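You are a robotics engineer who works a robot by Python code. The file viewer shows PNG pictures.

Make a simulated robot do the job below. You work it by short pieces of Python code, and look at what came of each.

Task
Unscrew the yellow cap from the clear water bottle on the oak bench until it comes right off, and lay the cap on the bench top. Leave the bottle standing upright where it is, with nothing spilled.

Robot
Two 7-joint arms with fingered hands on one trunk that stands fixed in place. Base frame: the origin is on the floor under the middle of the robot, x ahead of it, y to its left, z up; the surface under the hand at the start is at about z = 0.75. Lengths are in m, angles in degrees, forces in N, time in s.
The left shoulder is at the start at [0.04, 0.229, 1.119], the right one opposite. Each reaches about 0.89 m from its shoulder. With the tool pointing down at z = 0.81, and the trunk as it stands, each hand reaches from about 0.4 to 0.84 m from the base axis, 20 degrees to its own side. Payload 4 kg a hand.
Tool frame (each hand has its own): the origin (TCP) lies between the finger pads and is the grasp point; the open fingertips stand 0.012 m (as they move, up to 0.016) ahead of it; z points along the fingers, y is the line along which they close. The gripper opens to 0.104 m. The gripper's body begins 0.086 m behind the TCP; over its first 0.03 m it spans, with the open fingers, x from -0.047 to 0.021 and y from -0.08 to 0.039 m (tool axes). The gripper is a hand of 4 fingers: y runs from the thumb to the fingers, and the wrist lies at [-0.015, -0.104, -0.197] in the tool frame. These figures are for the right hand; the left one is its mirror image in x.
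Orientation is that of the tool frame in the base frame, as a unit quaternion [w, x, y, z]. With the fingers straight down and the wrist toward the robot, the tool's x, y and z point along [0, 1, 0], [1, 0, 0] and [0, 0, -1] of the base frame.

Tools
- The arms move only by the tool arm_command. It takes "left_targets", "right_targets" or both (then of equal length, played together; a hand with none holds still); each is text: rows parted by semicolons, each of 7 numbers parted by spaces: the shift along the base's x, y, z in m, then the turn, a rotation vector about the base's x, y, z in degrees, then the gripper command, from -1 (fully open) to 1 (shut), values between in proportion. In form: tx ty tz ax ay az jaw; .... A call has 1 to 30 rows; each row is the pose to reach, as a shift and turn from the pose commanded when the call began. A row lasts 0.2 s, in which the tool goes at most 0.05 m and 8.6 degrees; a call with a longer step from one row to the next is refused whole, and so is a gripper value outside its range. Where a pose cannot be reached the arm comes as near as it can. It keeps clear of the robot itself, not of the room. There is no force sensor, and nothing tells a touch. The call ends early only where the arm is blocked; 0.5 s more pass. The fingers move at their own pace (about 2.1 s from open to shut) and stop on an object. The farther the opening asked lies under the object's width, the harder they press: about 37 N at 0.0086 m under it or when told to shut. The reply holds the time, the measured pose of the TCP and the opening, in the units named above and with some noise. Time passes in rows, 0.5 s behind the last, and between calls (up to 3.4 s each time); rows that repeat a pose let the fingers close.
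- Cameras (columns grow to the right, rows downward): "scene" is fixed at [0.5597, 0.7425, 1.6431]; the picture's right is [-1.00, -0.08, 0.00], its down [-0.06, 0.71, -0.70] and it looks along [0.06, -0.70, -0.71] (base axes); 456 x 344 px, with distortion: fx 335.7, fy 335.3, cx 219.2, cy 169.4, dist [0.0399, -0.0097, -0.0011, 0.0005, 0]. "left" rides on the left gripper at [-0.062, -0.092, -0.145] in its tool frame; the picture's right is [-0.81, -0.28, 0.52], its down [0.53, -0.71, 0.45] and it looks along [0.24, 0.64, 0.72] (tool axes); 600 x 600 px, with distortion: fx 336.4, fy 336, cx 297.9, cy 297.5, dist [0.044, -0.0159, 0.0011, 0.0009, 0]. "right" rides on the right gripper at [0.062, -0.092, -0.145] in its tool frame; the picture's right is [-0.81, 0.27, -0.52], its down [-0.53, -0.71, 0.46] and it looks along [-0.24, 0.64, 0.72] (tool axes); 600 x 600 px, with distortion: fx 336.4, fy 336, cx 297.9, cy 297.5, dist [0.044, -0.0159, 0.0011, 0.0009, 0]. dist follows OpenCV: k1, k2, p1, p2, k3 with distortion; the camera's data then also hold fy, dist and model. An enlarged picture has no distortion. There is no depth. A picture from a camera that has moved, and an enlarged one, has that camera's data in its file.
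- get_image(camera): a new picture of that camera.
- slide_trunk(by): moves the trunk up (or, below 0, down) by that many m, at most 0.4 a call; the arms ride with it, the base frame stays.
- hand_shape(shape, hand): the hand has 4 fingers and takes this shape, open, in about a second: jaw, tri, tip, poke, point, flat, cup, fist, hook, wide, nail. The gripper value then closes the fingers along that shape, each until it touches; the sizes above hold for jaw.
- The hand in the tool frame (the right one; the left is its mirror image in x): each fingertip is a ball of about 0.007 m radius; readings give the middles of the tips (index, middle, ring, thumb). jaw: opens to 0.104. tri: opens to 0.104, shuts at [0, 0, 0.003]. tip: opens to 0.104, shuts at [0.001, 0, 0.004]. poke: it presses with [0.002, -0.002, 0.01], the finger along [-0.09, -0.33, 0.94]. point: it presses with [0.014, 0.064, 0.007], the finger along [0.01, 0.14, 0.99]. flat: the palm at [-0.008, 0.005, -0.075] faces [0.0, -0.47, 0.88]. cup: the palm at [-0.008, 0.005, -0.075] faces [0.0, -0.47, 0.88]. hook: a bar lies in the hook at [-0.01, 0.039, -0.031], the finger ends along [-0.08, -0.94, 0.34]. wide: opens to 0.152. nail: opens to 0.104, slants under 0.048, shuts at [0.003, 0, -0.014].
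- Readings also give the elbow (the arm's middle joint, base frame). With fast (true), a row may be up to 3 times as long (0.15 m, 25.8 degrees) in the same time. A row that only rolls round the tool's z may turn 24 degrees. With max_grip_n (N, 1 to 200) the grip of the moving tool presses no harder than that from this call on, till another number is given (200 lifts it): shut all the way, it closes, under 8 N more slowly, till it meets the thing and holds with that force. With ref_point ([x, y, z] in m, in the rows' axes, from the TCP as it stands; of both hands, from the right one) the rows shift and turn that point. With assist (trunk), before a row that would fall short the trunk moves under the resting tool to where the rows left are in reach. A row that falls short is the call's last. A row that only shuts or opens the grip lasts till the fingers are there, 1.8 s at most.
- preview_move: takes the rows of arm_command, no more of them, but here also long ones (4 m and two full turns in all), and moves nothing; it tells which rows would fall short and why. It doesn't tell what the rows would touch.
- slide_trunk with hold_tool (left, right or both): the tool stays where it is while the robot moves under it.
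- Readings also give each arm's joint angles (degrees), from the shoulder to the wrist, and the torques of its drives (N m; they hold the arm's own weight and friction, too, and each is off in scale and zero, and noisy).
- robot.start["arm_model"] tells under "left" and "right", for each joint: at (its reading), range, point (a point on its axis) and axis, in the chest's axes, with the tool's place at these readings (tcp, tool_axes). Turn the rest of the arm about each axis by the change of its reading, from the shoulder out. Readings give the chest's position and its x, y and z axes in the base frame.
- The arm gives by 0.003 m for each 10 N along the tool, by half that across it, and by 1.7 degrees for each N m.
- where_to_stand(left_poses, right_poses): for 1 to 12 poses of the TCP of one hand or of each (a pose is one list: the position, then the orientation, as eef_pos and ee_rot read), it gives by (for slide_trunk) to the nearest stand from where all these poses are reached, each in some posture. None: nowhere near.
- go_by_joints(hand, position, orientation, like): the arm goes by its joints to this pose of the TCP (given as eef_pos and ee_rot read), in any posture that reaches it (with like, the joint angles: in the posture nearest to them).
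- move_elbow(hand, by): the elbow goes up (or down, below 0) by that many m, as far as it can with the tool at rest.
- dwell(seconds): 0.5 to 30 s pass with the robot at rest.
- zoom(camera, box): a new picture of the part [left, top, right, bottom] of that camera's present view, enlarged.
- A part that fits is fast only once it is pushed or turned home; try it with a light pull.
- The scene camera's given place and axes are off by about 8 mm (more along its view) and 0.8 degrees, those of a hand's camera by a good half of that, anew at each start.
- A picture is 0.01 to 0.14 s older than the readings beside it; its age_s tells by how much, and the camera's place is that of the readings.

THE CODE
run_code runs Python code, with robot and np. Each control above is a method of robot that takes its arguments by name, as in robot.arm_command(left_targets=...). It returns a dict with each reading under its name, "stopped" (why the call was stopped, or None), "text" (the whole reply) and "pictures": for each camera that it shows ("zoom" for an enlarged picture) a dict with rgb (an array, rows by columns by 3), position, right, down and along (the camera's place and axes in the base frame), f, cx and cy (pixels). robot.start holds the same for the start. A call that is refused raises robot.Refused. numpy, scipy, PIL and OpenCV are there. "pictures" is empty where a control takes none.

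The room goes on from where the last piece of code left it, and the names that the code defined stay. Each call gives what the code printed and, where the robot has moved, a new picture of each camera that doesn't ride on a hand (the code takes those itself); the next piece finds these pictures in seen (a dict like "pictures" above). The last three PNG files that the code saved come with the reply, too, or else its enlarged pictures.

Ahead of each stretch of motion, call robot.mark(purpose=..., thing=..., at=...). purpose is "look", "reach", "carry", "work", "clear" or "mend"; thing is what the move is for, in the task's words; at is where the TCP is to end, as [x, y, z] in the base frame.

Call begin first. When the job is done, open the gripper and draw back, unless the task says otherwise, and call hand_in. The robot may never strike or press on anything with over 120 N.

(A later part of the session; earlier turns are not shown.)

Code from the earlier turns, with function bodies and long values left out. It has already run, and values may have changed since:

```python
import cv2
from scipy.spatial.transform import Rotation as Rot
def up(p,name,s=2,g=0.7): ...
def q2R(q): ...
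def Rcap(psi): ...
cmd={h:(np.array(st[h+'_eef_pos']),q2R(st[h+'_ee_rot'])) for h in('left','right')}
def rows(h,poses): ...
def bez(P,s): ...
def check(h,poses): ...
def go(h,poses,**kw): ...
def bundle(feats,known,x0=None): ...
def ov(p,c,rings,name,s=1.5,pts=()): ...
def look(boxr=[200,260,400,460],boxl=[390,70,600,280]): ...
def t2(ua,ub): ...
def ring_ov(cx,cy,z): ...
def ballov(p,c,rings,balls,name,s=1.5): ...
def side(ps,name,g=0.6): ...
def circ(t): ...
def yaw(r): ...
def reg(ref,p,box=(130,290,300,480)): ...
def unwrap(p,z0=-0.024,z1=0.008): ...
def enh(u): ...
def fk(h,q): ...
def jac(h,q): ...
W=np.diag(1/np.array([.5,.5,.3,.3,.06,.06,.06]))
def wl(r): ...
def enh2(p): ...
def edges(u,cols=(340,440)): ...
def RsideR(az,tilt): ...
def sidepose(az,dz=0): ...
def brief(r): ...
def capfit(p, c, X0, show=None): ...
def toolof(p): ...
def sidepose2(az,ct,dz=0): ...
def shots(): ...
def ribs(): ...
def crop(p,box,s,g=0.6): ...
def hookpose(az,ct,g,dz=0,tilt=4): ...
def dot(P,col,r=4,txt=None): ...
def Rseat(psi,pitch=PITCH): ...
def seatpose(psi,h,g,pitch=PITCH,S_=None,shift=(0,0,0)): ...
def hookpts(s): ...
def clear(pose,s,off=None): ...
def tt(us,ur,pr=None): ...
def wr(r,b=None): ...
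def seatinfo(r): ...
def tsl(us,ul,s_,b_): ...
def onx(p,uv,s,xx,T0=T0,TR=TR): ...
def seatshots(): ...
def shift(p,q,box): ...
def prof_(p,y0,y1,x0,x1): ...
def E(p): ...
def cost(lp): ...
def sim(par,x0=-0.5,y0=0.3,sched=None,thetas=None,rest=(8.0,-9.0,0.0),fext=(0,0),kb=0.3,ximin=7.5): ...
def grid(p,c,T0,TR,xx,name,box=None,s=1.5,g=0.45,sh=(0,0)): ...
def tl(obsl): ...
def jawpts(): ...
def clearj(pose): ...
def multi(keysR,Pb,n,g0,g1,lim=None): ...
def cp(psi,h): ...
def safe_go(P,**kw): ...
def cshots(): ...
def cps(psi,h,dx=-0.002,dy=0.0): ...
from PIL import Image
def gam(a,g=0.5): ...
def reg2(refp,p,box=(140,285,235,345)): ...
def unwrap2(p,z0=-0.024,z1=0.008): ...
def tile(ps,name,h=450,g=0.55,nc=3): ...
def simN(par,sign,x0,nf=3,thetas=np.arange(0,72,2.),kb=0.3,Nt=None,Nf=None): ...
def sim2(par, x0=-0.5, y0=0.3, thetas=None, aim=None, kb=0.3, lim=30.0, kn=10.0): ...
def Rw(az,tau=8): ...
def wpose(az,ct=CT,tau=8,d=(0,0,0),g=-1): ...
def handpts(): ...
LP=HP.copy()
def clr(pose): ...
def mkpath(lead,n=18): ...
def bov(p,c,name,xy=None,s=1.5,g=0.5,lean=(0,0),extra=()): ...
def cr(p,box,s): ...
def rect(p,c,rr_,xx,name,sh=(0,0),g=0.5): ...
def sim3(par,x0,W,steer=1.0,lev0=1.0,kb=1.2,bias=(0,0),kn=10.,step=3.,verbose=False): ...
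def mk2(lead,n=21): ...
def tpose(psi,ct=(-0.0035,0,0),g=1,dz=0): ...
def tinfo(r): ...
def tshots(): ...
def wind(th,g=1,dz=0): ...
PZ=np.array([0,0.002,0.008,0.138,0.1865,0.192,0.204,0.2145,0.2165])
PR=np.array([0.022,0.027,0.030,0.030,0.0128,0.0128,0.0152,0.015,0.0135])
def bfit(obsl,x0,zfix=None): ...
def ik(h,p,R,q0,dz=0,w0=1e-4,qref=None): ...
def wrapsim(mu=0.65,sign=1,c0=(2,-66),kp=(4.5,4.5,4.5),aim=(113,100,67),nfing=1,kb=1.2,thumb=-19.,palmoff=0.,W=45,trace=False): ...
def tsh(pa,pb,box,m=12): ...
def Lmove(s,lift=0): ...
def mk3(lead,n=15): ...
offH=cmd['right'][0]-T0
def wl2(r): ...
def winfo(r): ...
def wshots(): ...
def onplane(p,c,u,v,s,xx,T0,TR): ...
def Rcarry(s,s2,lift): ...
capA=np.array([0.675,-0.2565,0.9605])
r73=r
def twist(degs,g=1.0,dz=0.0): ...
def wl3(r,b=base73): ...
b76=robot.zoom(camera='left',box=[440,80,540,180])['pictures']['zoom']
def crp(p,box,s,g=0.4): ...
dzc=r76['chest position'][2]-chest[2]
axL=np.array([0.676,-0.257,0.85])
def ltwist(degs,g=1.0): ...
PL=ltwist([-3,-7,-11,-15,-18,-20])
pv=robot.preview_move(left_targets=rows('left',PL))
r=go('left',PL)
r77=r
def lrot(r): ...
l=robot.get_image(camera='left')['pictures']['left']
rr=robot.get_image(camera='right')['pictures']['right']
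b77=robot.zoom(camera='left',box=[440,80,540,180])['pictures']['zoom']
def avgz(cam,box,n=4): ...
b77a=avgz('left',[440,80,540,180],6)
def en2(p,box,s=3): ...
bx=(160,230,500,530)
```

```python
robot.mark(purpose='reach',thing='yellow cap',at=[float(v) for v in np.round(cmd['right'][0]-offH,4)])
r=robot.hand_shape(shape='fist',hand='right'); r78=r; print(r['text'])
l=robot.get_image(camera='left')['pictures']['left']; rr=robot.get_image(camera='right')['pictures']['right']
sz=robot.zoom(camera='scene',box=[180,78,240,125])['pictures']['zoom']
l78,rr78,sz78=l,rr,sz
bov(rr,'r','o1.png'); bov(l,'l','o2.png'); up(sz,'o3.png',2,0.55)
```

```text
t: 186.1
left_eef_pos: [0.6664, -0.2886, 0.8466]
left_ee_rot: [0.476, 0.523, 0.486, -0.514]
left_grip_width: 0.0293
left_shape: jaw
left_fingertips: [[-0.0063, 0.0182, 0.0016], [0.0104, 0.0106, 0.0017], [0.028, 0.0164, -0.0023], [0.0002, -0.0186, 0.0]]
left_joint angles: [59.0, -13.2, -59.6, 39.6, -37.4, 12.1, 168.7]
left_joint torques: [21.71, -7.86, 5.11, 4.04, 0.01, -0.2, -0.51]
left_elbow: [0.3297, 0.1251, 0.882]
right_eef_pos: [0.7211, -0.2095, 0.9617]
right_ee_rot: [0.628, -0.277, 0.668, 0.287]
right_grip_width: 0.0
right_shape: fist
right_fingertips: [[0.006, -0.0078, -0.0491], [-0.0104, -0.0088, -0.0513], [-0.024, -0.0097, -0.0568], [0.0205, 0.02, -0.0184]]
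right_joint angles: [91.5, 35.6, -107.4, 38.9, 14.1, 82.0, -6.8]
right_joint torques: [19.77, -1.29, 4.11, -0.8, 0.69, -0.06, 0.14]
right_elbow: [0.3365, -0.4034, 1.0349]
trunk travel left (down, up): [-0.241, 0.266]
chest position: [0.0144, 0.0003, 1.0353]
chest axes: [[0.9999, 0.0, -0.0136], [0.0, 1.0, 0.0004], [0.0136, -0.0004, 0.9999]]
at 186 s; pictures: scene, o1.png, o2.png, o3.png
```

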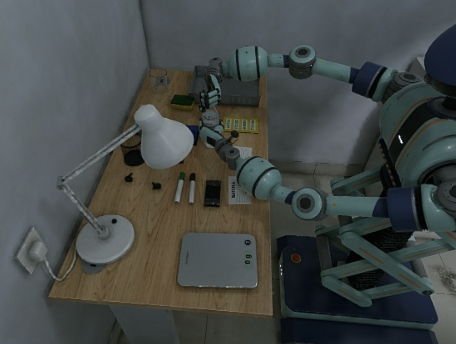

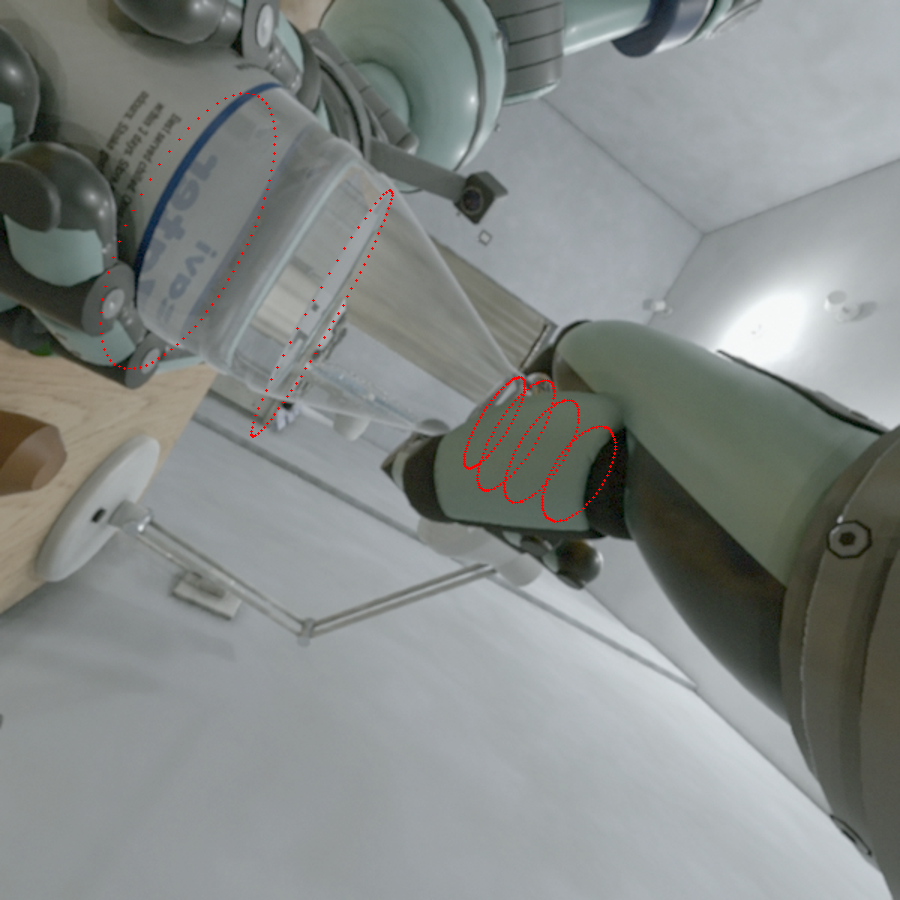

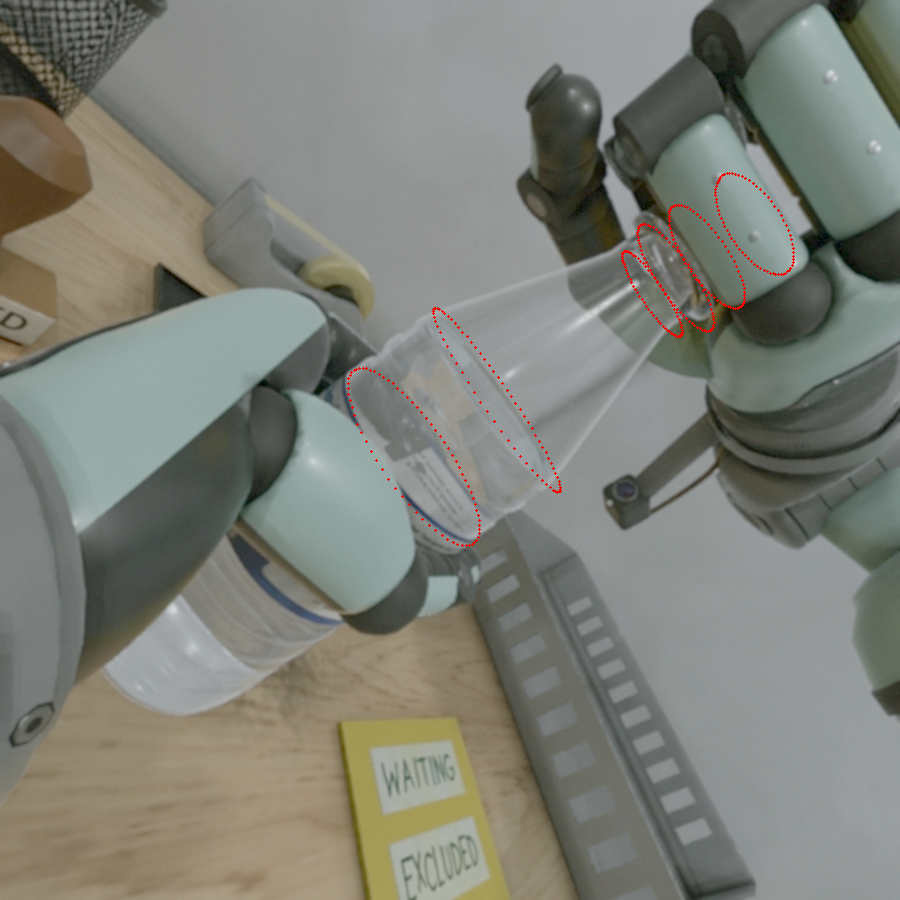

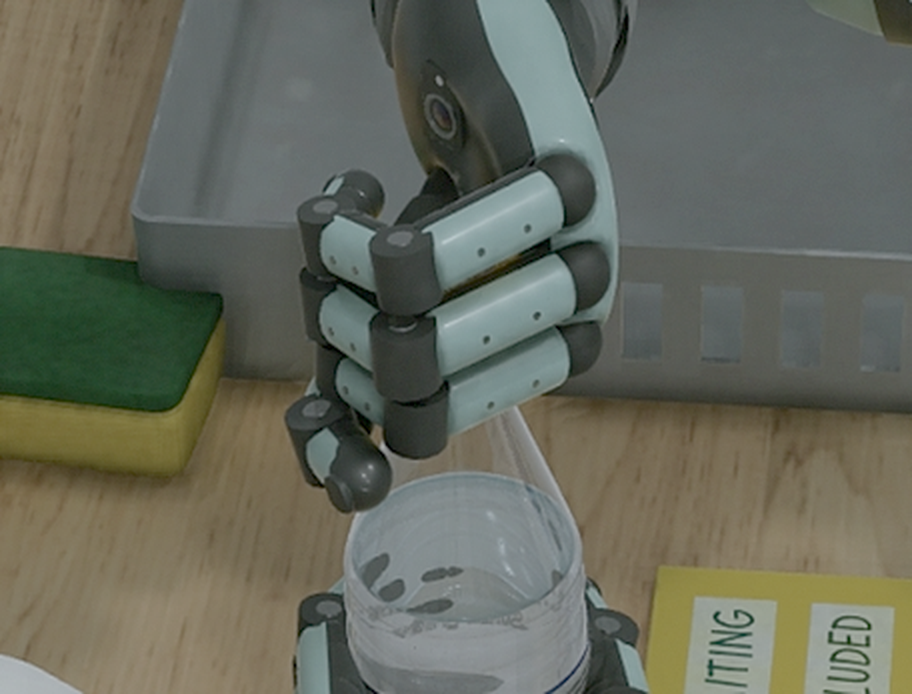

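```python
a=robot.zoom(camera='right',box=[250,200,430,380])['pictures']['zoom']; b=robot.zoom(camera='left',box=[370,80,540,250])['pictures']['zoom']
up(a,'o1.png',1.5,0.45); up(b,'o2.png',1.5,0.45); bov(b,'l','o3.png')
T0=np.array(r78['right_eef_pos']); TR=q2R(r78['right_ee_rot']); print('cap in tool',TR.inv().apply(capA-T0))
J=jac('right',r78['right_joint angles']); print(np.round(np.linalg.lstsq(W@J.T,W@(np.array(r78['right_joint torques'])-np.array(r77['right_joint torques'])),rcond=None)[0],2)); print(wl3(r78,np.array(r77['left_joint torques'])))
```

```text
cap in tool [ 0.0042999   0.00160496 -0.0656855 ]
[-10.08   1.87  -8.23   0.42  -0.46  -2.79]
[1.04 1.64 4.34 1.14 0.57 0.41]
at 186 s; pictures: o1.png, o2.png, o3.png
```

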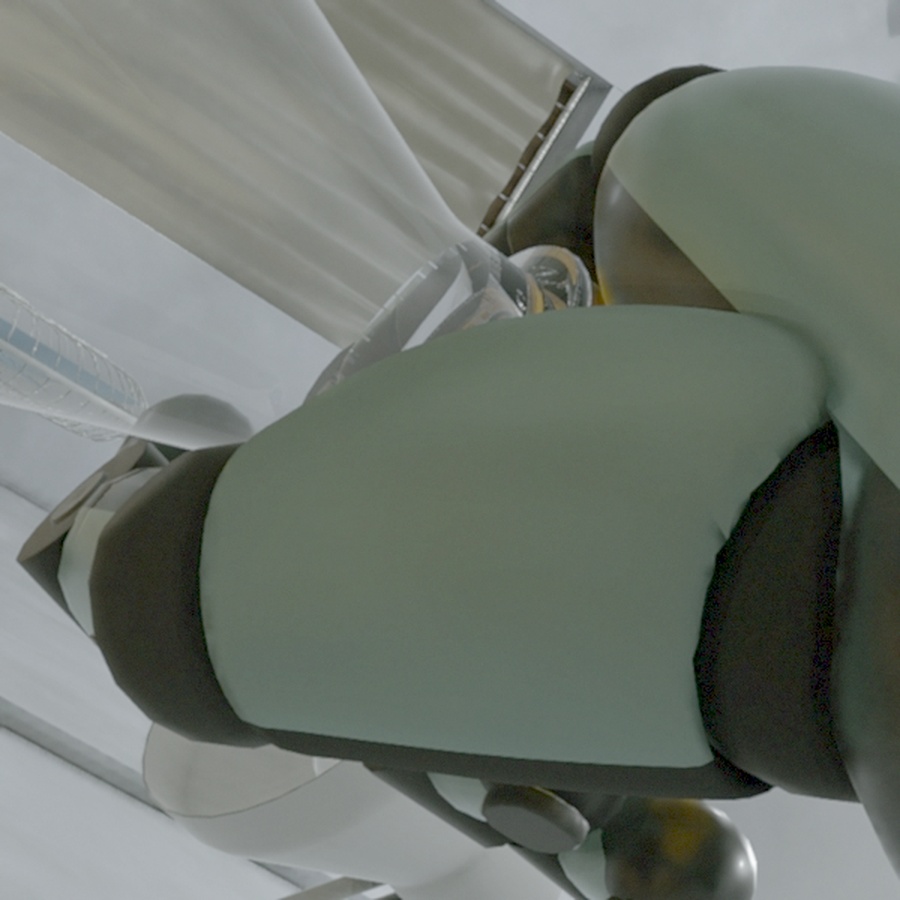

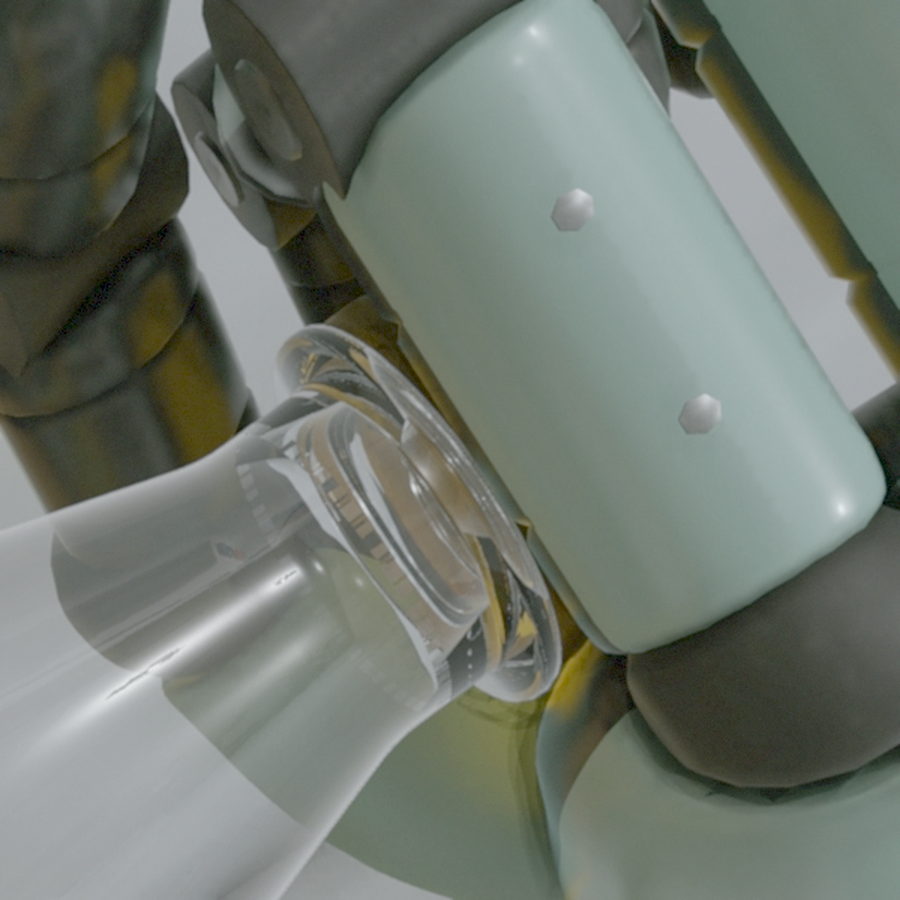

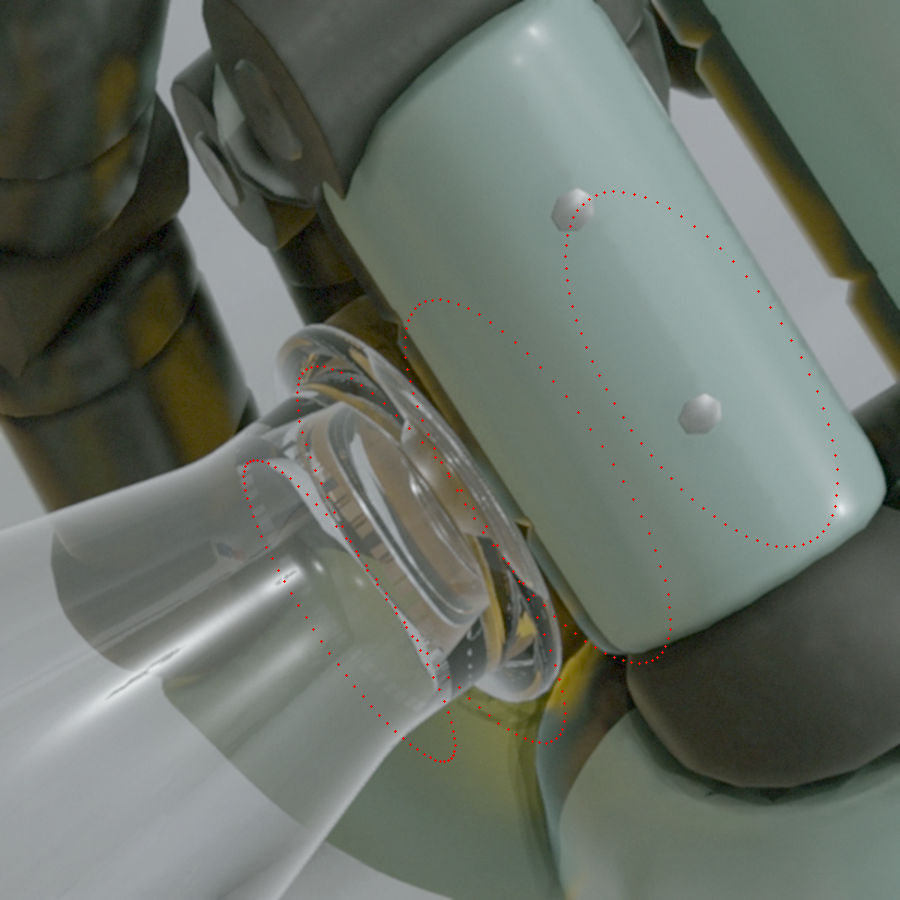

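```python
allr=[(v.get('t'),k,v) for k,v in list(globals().items()) if isinstance(v,dict) and 'right_fingertips' in v and 't' in v]
allr.sort(key=lambda a:a[0]); seen_t=set()
for t,k,r in allr:
    if t in seen_t or t>130: continue
    seen_t.add(t); R=q2R(r['right_ee_rot']).as_matrix()
    print(k,t,r['right_shape'],np.round(r['right_eef_pos'],4),'z',np.round(R[:,2],2),'yaz',round(np.degrees(np.arctan2(R[1,1],R[0,1])),1),'w',r['right_grip_width'],(np.array(r['right_fingertips'])*1e3).round(1).tolist(),'J7',r['right_joint angles'][6],r['right_joint torques'][4:])
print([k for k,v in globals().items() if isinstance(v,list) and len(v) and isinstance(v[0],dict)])
```

```text
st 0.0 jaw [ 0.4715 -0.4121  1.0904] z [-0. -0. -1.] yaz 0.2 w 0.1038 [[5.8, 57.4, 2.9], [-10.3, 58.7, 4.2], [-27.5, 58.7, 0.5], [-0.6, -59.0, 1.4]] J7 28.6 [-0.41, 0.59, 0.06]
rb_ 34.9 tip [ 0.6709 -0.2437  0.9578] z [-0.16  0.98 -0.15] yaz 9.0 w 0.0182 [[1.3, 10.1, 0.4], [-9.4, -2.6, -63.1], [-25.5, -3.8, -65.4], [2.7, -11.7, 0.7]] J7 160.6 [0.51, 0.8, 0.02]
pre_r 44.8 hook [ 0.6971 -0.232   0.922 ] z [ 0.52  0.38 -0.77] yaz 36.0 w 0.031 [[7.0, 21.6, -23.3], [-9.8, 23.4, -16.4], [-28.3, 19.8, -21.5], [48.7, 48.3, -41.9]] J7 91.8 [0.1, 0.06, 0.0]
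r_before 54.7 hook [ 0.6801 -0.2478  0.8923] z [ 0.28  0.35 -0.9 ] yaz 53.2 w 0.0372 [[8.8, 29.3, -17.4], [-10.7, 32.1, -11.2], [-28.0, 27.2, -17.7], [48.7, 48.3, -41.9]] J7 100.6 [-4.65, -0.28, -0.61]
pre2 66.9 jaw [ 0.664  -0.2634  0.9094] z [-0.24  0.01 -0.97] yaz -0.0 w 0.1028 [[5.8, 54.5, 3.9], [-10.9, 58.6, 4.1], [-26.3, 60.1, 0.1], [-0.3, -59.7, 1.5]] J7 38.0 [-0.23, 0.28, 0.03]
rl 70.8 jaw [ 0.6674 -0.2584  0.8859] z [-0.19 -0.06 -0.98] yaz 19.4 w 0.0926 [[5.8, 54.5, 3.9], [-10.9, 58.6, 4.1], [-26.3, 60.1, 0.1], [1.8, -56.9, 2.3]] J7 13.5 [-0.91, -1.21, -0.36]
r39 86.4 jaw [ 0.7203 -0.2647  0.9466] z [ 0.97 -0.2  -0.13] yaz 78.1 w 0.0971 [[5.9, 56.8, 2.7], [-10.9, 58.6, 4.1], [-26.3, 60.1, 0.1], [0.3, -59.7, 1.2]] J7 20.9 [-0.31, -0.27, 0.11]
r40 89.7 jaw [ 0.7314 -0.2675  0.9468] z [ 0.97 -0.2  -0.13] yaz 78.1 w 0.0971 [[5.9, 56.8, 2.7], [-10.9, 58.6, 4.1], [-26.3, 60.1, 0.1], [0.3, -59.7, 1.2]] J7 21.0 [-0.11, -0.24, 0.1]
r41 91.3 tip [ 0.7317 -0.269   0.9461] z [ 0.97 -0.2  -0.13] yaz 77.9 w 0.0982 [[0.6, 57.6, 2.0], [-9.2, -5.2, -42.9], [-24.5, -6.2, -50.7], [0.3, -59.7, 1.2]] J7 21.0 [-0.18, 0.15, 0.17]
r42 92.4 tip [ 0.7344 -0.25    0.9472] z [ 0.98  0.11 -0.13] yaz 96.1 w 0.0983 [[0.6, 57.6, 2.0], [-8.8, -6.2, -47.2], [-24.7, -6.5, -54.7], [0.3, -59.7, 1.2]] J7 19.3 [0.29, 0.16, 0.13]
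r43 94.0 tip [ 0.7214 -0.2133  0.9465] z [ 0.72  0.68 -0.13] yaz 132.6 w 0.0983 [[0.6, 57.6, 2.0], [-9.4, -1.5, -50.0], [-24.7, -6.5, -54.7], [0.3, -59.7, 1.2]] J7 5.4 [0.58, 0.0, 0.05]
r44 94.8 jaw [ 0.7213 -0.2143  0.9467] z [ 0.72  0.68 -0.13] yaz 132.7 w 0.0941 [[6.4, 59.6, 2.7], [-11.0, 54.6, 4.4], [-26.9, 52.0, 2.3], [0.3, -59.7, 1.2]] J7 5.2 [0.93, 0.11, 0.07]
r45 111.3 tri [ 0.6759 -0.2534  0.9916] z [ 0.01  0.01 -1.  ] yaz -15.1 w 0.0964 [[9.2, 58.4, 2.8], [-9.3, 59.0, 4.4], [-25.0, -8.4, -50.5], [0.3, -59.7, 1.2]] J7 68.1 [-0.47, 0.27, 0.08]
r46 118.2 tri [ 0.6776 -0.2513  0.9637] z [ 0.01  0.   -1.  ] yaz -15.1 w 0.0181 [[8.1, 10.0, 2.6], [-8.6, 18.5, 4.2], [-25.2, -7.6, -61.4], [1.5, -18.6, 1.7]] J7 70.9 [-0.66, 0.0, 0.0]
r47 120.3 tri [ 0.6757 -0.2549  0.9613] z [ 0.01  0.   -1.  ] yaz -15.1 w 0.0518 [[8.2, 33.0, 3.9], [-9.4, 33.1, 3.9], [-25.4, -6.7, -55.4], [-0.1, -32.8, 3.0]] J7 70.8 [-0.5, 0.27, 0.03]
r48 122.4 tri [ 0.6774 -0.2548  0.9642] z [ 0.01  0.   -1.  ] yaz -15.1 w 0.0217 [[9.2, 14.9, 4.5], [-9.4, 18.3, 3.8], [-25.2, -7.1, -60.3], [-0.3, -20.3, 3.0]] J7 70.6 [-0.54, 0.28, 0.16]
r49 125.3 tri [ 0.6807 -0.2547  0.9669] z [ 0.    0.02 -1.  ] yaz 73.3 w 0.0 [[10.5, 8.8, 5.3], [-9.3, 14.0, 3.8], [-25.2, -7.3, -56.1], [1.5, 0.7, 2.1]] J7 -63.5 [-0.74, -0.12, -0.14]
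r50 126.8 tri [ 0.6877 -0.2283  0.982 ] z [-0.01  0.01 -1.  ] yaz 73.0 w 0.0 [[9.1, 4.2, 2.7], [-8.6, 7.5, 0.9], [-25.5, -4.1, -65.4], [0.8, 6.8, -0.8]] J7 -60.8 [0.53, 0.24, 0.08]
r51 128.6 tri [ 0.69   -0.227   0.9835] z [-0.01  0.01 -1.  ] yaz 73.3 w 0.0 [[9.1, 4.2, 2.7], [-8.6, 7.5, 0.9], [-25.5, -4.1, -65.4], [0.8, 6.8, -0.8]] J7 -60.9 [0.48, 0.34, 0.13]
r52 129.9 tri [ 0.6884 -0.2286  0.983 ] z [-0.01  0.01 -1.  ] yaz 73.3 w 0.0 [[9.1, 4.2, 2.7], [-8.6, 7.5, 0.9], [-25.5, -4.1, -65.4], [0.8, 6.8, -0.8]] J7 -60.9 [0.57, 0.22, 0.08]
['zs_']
at 186 s; pictures: none, as the robot has not moved
```

```python
robot.mark(purpose='clear',thing='yellow cap',at=[float(v) for v in np.round(cmd['right'][0]-offH,4)])
r=robot.hand_shape(shape='jaw',hand='right'); r79=r; print(r['text'])
l=robot.get_image(camera='left')['pictures']['left']; rr=robot.get_image(camera='right')['pictures']['right']
sz=robot.zoom(camera='scene',box=[180,78,240,125])['pictures']['zoom']
l79,rr79,sz79=l,rr,sz
bov(rr,'r','o1.png'); bov(l,'l','o2.png'); up(sz,'o3.png',2,0.55)
```

```text
t: 187.0
left_eef_pos: [0.6677, -0.2877, 0.8468]
left_ee_rot: [0.474, 0.525, 0.487, -0.513]
left_grip_width: 0.0293
left_shape: jaw
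left_fingertips: [[-0.0061, 0.0203, 0.0017], [0.0104, 0.0106, 0.0017], [0.028, 0.0164, -0.0023], [0.0002, -0.0186, 0.0]]
left_joint angles: [59.4, -13.2, -59.8, 39.1, -37.4, 12.4, 168.9]
left_joint torques: [21.84, -9.64, 5.33, 5.18, 0.14, 0.31, -0.58]
left_elbow: [0.3286, 0.125, 0.8818]
right_eef_pos: [0.7214, -0.21, 0.9582]
right_ee_rot: [0.625, -0.273, 0.674, 0.285]
right_grip_width: 0.0913
right_shape: jaw
right_fingertips: [[0.0059, 0.0534, 0.0036], [-0.0116, 0.0501, 0.0044], [-0.0266, 0.049, 0.0017], [0.0026, -0.0546, 0.0029]]
right_joint angles: [91.5, 36.1, -107.5, 40.0, 14.2, 80.9, -6.4]
right_joint torques: [21.23, -0.59, 4.68, -1.1, 0.75, -0.27, 0.03]
right_elbow: [0.3369, -0.411, 1.0368]
trunk travel left (down, up): [-0.241, 0.266]
chest position: [0.0146, 0.0006, 1.0353]
chest axes: [[0.9999, 0.0, -0.0138], [0.0, 1.0, 0.0002], [0.0138, -0.0002, 0.9999]]
at 187 s; pictures: scene, o1.png, o2.png, o3.png
```

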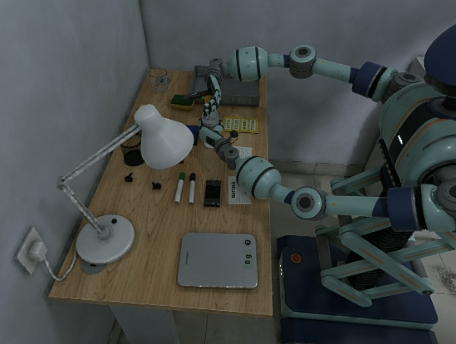

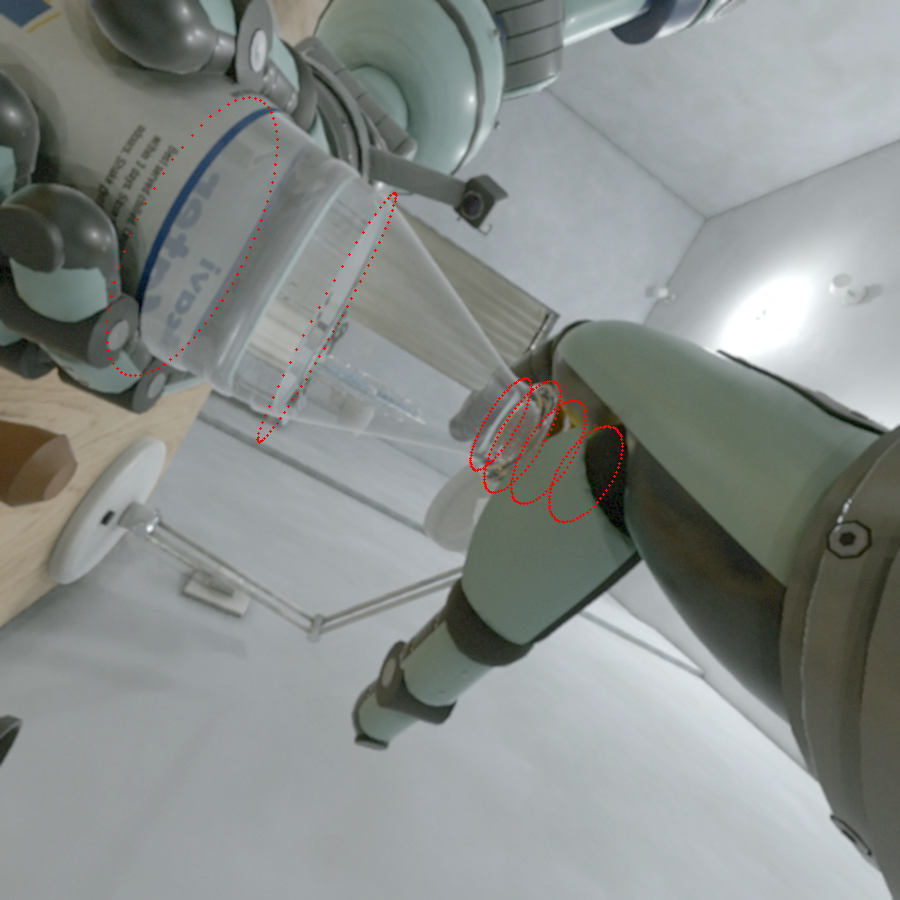

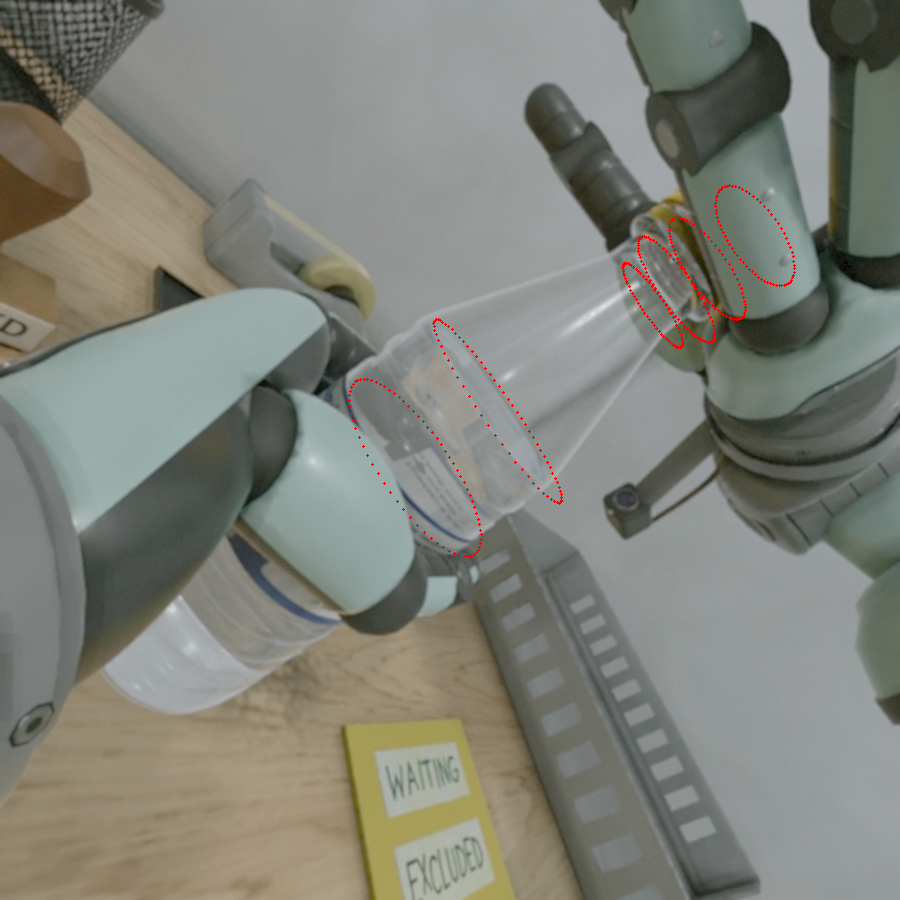

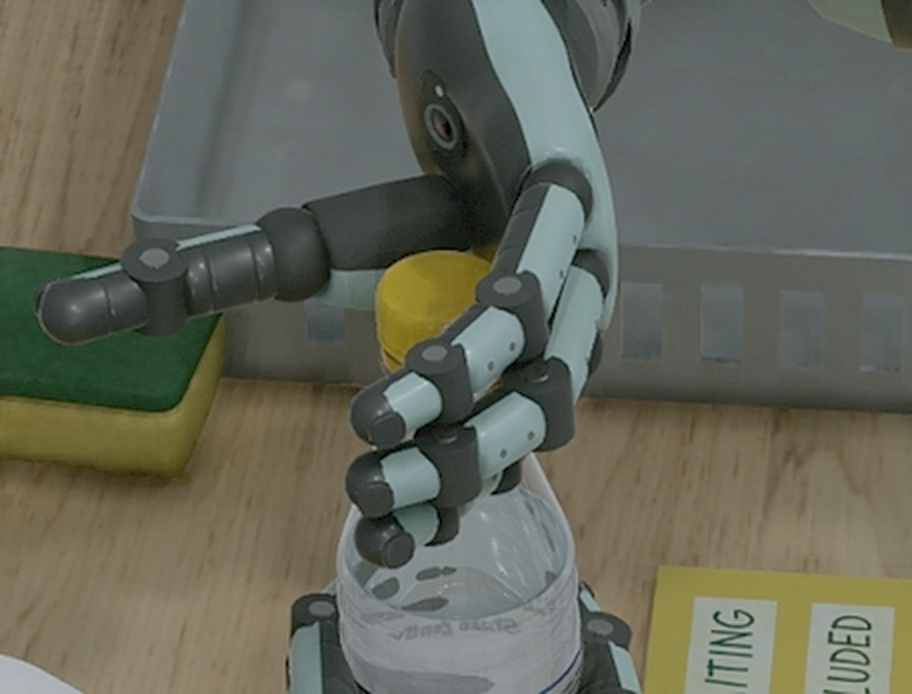

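```python
p0,R0=cmd['right']; capE=np.array([0.679,-0.2555,0.9605])
cA=R0.inv().apply(capE+offH-p0); print('cap in tool',np.round(cA,4))
def mk4(psi,n=28,lead=0.0,end=(-0.011,0,0.026),pw=1.0):
    R1=Rcap(psi)
    # yaw of tool y axis, and the rest
    yaz=lambda R:np.degrees(np.arctan2(R.as_matrix()[1,1],R.as_matrix()[0,1]))
    y0=yaz(R0); Q0=Rot.from_euler('z',-y0,degrees=True)*R0; Q1=Rot.from_euler('z',-psi,degrees=True)*R1
    rv=(Q1*Q0.inv()).as_rotvec(); ss=np.arange(1,n+1)/n; ss=ss-np.sin(2*np.pi*ss)/(2*np.pi)*0.12
    ctrl=np.array([cA,[0.004,0.0,-0.02],[0.005,0,0.03],end]); P=[]
    for s in ss:
        u=np.clip(s+lead*np.sin(np.pi*s),0,1)
        R=Rot.from_euler('z',y0+(psi-y0)*s,degrees=True)*Rot.from_rotvec(rv*u)*Q0
        P.append((capE+offH-R.apply(bez(ctrl,s)),R,-1+0.5*max(0,(s-0.75)/0.25)))
    return P
TLp,TLR=np.array(r73['left_eef_pos']),q2R(r73['left_ee_rot']); LW=TLp+TLR.apply(LP[:,:3])
capA=capE.copy()
for psi,n,lead in ((-60,30,0),(-50,29,0),(-50,29,0.1),(-50,29,-0.1)):
    P=mk4(psi,n,lead); q=np.array(r79['right_joint angles']); qs=[];es=[]
    for p,R,g in P:
        q,e=ik('right',p,R,q,dzc); qs.append(q); es.append(e)
    cl=[clr(x) for x in P]
    print(psi,n,lead,check('right',P),'min clr',min(c[0] for c in cl[2:]),min(c[2] for c in cl),'maxerr',round(max(es),1)); print(np.round(np.array(qs)[[3,8,13,18,23,-1]]))
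```

```text
cap in tool [-0.0013 -0.0005 -0.0627]
-60 30 0 (np.float64(0.0075), np.float64(7.94)) min clr 0.0083 0.059 maxerr 0.0
[[ 101.   49. -115.   69.   11.   42.    2.]
 [ 125.   48. -138.   95.   18.   -1.   24.]
 [ 135.   33. -145.   98.   57.  -32.   29.]
 [ 132.   22. -140.   83.   84.  -55.   41.]
 [ 127.   16. -139.   67.   97.  -70.   61.]
 [ 126.   12. -141.   58.  104.  -79.   92.]]
-50 29 0 (np.float64(0.0075), np.float64(7.87)) min clr 0.0084 0.065 maxerr 0.0
[[ 101.   49. -115.   69.   11.   43.    3.]
 [ 126.   48. -140.   94.   17.    1.   26.]
 [ 135.   34. -145.   97.   61.  -31.   25.]
 [ 132.   23. -140.   83.   86.  -52.   39.]
 [ 129.   18. -139.   70.   98.  -66.   59.]
 [ 128.   15. -141.   64.  103.  -72.   86.]]
-50 29 0.1 (np.float64(0.0078), np.float64(7.9)) min clr 0.0085 0.063 maxerr 176.9
[[ 103.   48. -117.   68.   10.   44.    7.]
 [ 129.   43. -145.   90.   -4.    8.   55.]
 [ 134.   33. -145.   88.  -80.   26.  170.]
 [ 129.   22. -145.   61.  -48.   50.  170.]
 [ 107.    3. -145.    4.  -41.   84.  170.]
 [ 107.    8. -145.    4.  -33.   81.  170.]]
-50 29 -0.1 (np.float64(0.0073), np.float64(7.9)) min clr 0.0084 0.046 maxerr 0.0
[[  99.   50. -112.   70.   13.   43.   -2.]
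 [ 117.   54. -127.   97.   19.   -5.   12.]
 [ 125.   41. -130.  102.   44.  -45.   24.]
 [ 123.   28. -124.   85.   69.  -68.   39.]
 [ 119.   22. -120.   68.   81.  -80.   58.]
 [ 119.   22. -119.   64.   84.  -85.   87.]]
at 187 s; pictures: none, as the robot has not moved
```

```python
P=mk4(-50,29,-0.06)
sL=np.clip((np.arange(1,30)-3)/12,0,1); sL=sL*sL*(3-2*sL); PL=ltwist(list(20*sL))
pv=robot.preview_move(right_targets=rows('right',P),left_targets=rows('left',PL)); print(pv['text']); print(check('right',P),check('left',PL),PL[-1][0])
```

```text
right hand would fall short: row 29 (row 29: the arm is stretched; short by 0.001 m and 160.0 degrees; another posture of the arm reaches the last pose; with assist the robot looks for a place from which the rows are in reach)
left fingertips at the last pose, as now bent (base frame): [[0.699, -0.285, 0.853], [0.689, -0.288, 0.837], [0.695, -0.282, 0.82], [0.662, -0.294, 0.847]]
right fingertips at the last pose, as now bent (base frame): [[0.729, -0.289, 0.985], [0.716, -0.301, 0.984], [0.704, -0.311, 0.987], [0.649, -0.202, 0.985]]
(np.float64(0.0074), np.float64(7.88)) (np.float64(0.0014), np.float64(2.48)) [ 0.68033963 -0.28895411  0.84685912]
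at 187 s; pictures: scene
```

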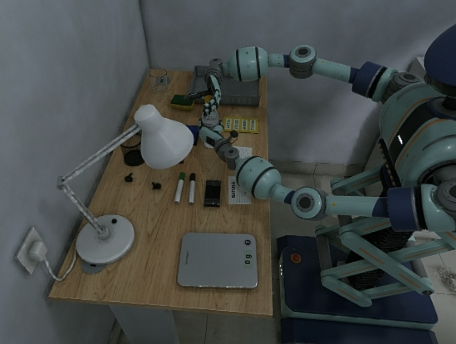

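```python
P=mk4(-40,27,-0.06); print([round(np.degrees((R*cmd['right'][1].inv()).magnitude())) for _,R,_ in P[-5:]])
sL=np.clip((np.arange(1,28)-3)/12,0,1); sL=sL*sL*(3-2*sL); PL=ltwist(list(20*sL))
pv=robot.preview_move(right_targets=rows('right',P),left_targets=rows('left',PL)); print(pv['text']); print(check('right',P),check('left',PL),[clr(x)[0] for x in P])
```

```text
[157, 162, 167, 171, 176]
every row is in reach
left fingertips at the last pose, as now bent (base frame): [[0.699, -0.285, 0.853], [0.689, -0.288, 0.837], [0.695, -0.282, 0.82], [0.662, -0.294, 0.847]]
right fingertips at the last pose, as now bent (base frame): [[0.734, -0.28, 0.985], [0.724, -0.294, 0.984], [0.713, -0.306, 0.987], [0.64, -0.208, 0.985]]
(np.float64(0.0076), np.float64(8.09)) (np.float64(0.0014), np.float64(2.48)) [0.0055, 0.0073, 0.0087, 0.0103, 0.0119, 0.0135, 0.0153, 0.0174, 0.0199, 0.0227, 0.0259, 0.0293, 0.0303, 0.0316, 0.0331, 0.0347, 0.0354, 0.036, 0.0365, 0.0369, 0.0373, 0.0376, 0.0379, 0.0381, 0.0382, 0.0382, 0.0381]
at 187 s; pictures: scene
```

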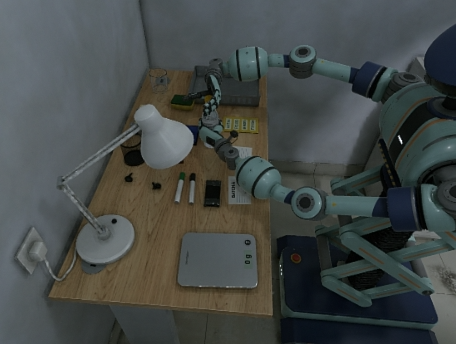

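```python
robot.mark(purpose='reach',thing='yellow cap',at=[float(v) for v in np.round(capE-Rcap(-40).apply([-0.011,0,0.002]),4)])
r=safe_go(P,left_targets=rows('left',PL)); r80=r
if not r['stopped']: cmd['left']=(PL[-1][0],PL[-1][1])
a=robot.zoom(camera='right',box=[200,260,400,460])['pictures']['zoom']; b=robot.zoom(camera='left',box=[390,70,600,280])['pictures']['zoom']; s=robot.zoom(camera='scene',box=[180,78,240,125])['pictures']['zoom']
a80,b80,s80=a,b,s
bov(a,'r','o1.png'); bov(b,'l','o2.png'); bov(s,'s','o3.png',s=2)
```

```text
t: 193.3
left_eef_pos: [0.6791, -0.2887, 0.8485]
left_ee_rot: [0.557, 0.432, 0.572, -0.42]
left_grip_width: 0.0288
left_shape: jaw
left_fingertips: [[-0.0072, 0.0201, 0.0013], [0.0104, 0.0106, 0.0017], [0.0268, 0.0153, -0.0033], [0.0002, -0.0186, 0.0]]
left_joint angles: [51.6, -15.4, -55.8, 51.4, -38.3, -16.1, 160.2]
left_joint torques: [21.31, -10.86, 5.65, 6.51, -0.29, 0.28, -0.22]
left_elbow: [0.3081, 0.1156, 0.8462]
right_eef_pos: [0.6848, -0.2463, 0.9893]
right_ee_rot: [0.001, 0.907, 0.421, -0.002]
right_grip_width: 0.0754
right_shape: jaw
right_fingertips: [[0.0054, 0.0437, 0.0043], [-0.0114, 0.046, 0.0043], [-0.0269, 0.0472, 0.0004], [0.0006, -0.0434, 0.0034]]
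right_joint angles: [120.6, 28.5, -114.9, 73.9, 80.8, -83.0, 82.4]
right_joint torques: [19.79, -2.67, 6.38, -3.83, -0.72, 0.23, -0.02]
right_elbow: [0.3185, -0.3682, 1.1869]
left joints allow a turn about the tool's z of: [0.0, 0.0]
right joints allow a turn about the tool's z of: [50.0, -110.0]
trunk travel left (down, up): [-0.241, 0.266]
chest position: [0.0144, -0.0001, 1.0342]
chest axes: [[0.9999, 0.0, -0.0142], [0.0, 1.0, 0.0002], [0.0142, -0.0002, 0.9999]]
at 193 s; pictures: scene, o1.png, o2.png, o3.png
```

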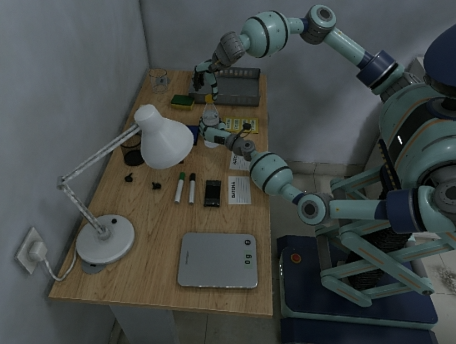

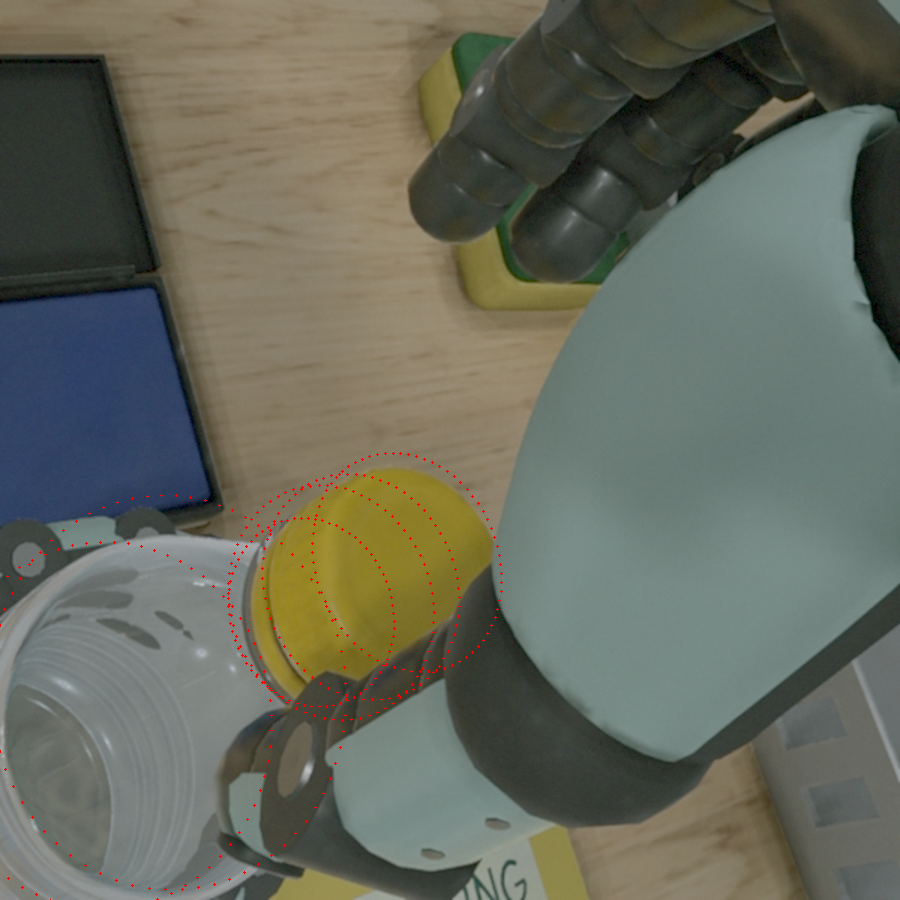

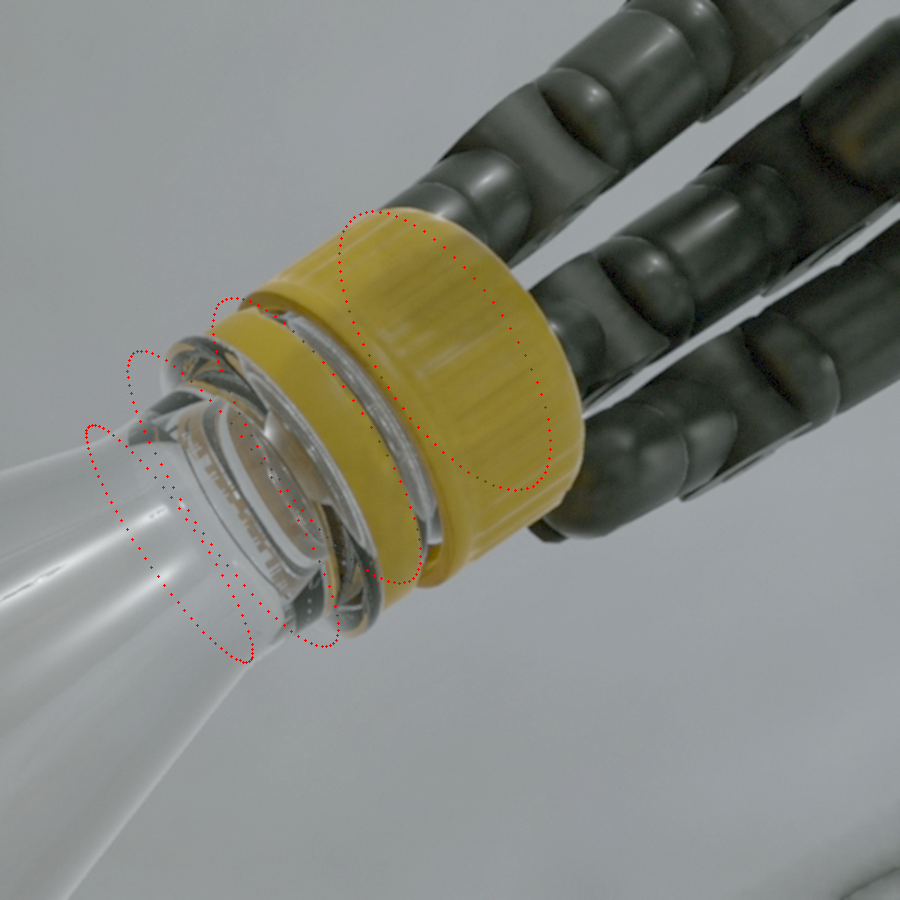

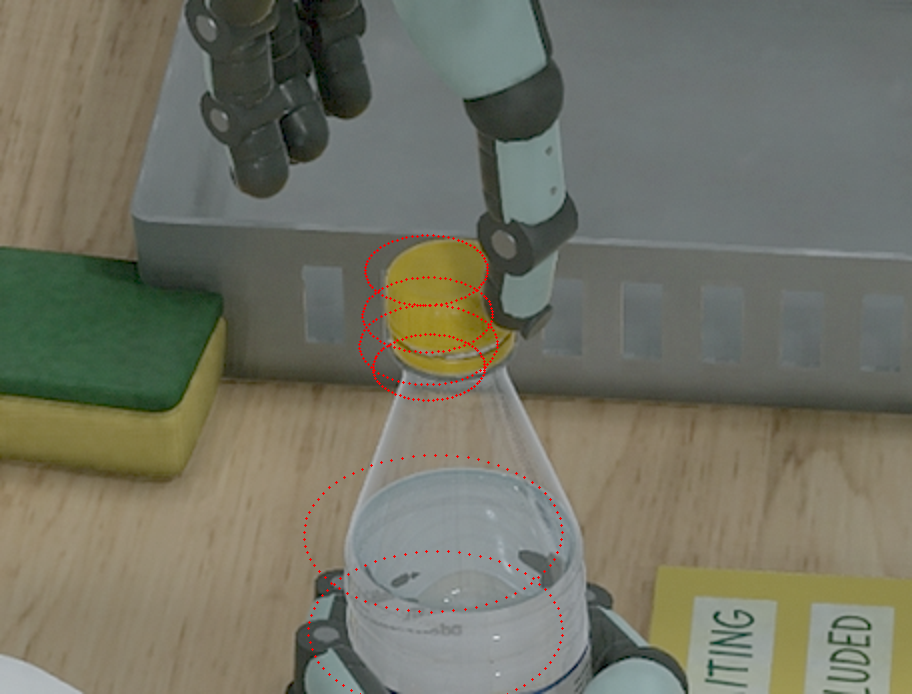

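```python
obs=[(a80,'r',1.5,[(393,468),(440,478),(470,505),(491,540),(350,478),(320,497),(250,543),(190,535)]),
(b80,'l',1.5,[(400,208),(440,217),(490,248),(540,305),(572,375),(583,430),(575,475),(520,530),(470,565),(300,256),(340,230),(140,420),(280,645),(2,470),(60,455),(200,725),(65,897)]),
(s80,'s',2,[(386,280),(386,310),(440,240),(410,248),(400,385),(370,460),(510,385),(545,455),(346,560),(584,560)])]
x=bfit(obs,[0.6745,-0.257,0.751,0,0]); ax_=np.array([x[3],x[4],1]); ax_/=np.linalg.norm(ax_)
print('cap centre',x[:3]+ax_*0.2105,'lean',np.degrees(np.hypot(x[3],x[4])))
for sub in ([obs[0],obs[1]],[obs[0],obs[2]]):
    x2=bfit(sub,x); a2=np.array([x2[3],x2[4],1]); a2/=np.linalg.norm(a2); print(x2[:3]+a2*0.2105)
print(np.round(np.c_[PZ,PR],4).tolist())
```

```text
[ 0.6667 -0.2531  0.7515  0.0421 -0.0073] [ 1.3  1.8  1.   0.5  1.1  1.2  1.6  2.4  0.1 -0.1 -0.1 -0.1 -0.2 -0.1  0.3  0.6  0.6  0.3  0.1 -0.6 -0.7  0.6  0.2 -1.2 -1.6 -2.1 -1.7 -0.7 -1.2 -2.3 -1.3  0.3  0.2 -1.7  0.7  0.1]
cap centre [ 0.67554274 -0.25466235  0.96177067] lean 2.4468465451283103
[ 0.6713 -0.2502  0.7518  0.0248 -0.0248] [ 0.   0.4 -0.1 -0.6  0.4  0.4 -0.3  0.2  0.3 -0.  -0.   0.1 -0.   0.1  0.6  0.6  0.7  0.5  0.3 -0.8 -0.3 -0.1 -0.4 -0.4 -0.3  0.3]
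[ 0.67652622 -0.25540605  0.96213884]
[ 0.6663 -0.2711  0.7483  0.047   0.0633] [ 1.2  1.4  0.6 -0.3  1.3  1.6  0.4  1.2 -2.2 -1.9 -0.1 -0.5 -2.2 -1.2  0.  -1.  -0.6  0.1 -1.1]
[ 0.67618387 -0.25776306  0.95818512]
[[0.0, 0.022], [0.002, 0.027], [0.008, 0.03], [0.138, 0.03], [0.1865, 0.0128], [0.192, 0.0128], [0.204, 0.0152], [0.2145, 0.015], [0.2165, 0.0135]]
at 193 s; pictures: none, as the robot has not moved
```

```python
print('cmd-meas',cmd['right'][0]-np.array(r80['right_eef_pos']),'rot err',np.round(np.degrees((q2R(r80['right_ee_rot'])*cmd['right'][1].inv()).as_rotvec()),2))
capA=np.array([0.6763,-0.2555,0.9618]); offH=np.array([0.0012,0.0003,-0.0005])
CJ=np.array([-0.011,0.0,0.002])
p0,R0=cmd['right']; p1,R1,_=tpose(-40,CJ)
P=[(p0+(p1-p0)*s_,R1,g_) for s_,g_ in ((0.3,-0.4),(0.65,-0.3),(0.9,-0.2),(1.0,-0.1))]
print(check('right',P))
robot.mark(purpose='reach',thing='yellow cap',at=[float(v) for v in np.round(p1-offH,4)])
r=safe_go(P); r81=r
T0=np.array(r['right_eef_pos']); TR=q2R(r['right_ee_rot']); print('cap in tool',np.round(TR.inv().apply(capA-T0),4))
a=robot.zoom(camera='right',box=[200,260,400,460])['pictures']['zoom']; b=robot.zoom(camera='left',box=[390,70,600,280])['pictures']['zoom']; s=robot.zoom(camera='scene',box=[180,78,240,125])['pictures']['zoom']
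a81,b81,s81=a,b,s
tips=T0+TR.apply(np.array(r['right_fingertips']))
bov(a,'r','o1.png',extra=tips); bov(b,'l','o2.png',extra=tips); bov(s,'s','o3.png',s=2,extra=tips)
```

```text
cmd-meas [ 0.00217391 -0.00003464 -0.00178153] rot err [-0.2   0.16 -0.2 ]
(np.float64(0.0085), np.float64(0.0))
t: 195.3
left_eef_pos: [0.6792, -0.2887, 0.8485]
left_ee_rot: [0.557, 0.432, 0.572, -0.42]
left_grip_width: 0.029
left_shape: jaw
left_fingertips: [[-0.0072, 0.0201, 0.0013], [0.0099, 0.0088, 0.001], [0.0268, 0.0153, -0.0033], [0.0002, -0.0186, 0.0]]
left_joint angles: [51.6, -15.4, -55.8, 51.4, -38.3, -16.1, 160.2]
left_joint torques: [21.26, -10.59, 5.63, 6.4, -0.31, 0.3, -0.22]
left_elbow: [0.3081, 0.1156, 0.8462]
right_eef_pos: [0.6824, -0.2476, 0.9632]
right_ee_rot: [0.001, 0.907, 0.422, -0.002]
right_grip_width: 0.0571
right_shape: jaw
right_fingertips: [[0.0066, 0.034, 0.0038], [-0.0108, 0.0358, 0.0046], [-0.0277, 0.0367, 0.0004], [0.0005, -0.0359, 0.0027]]
right_joint angles: [118.8, 29.8, -115.3, 76.9, 78.8, -81.7, 85.0]
right_joint torques: [19.93, -1.59, 6.16, -2.56, -0.72, 0.17, 0.06]
right_elbow: [0.3188, -0.3781, 1.174]
right joints allow a turn about the tool's z of: [60.0, -120.0]
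trunk travel left (down, up): [-0.241, 0.266]
chest position: [0.0144, -0.0002, 1.0342]
chest axes: [[0.9999, 0.0, -0.0143], [0.0, 1.0, 0.0002], [0.0143, -0.0002, 0.9999]]
cap in tool [-0.01    0.0004  0.0014]
at 195 s; pictures: scene, o1.png, o2.png, o3.png
```

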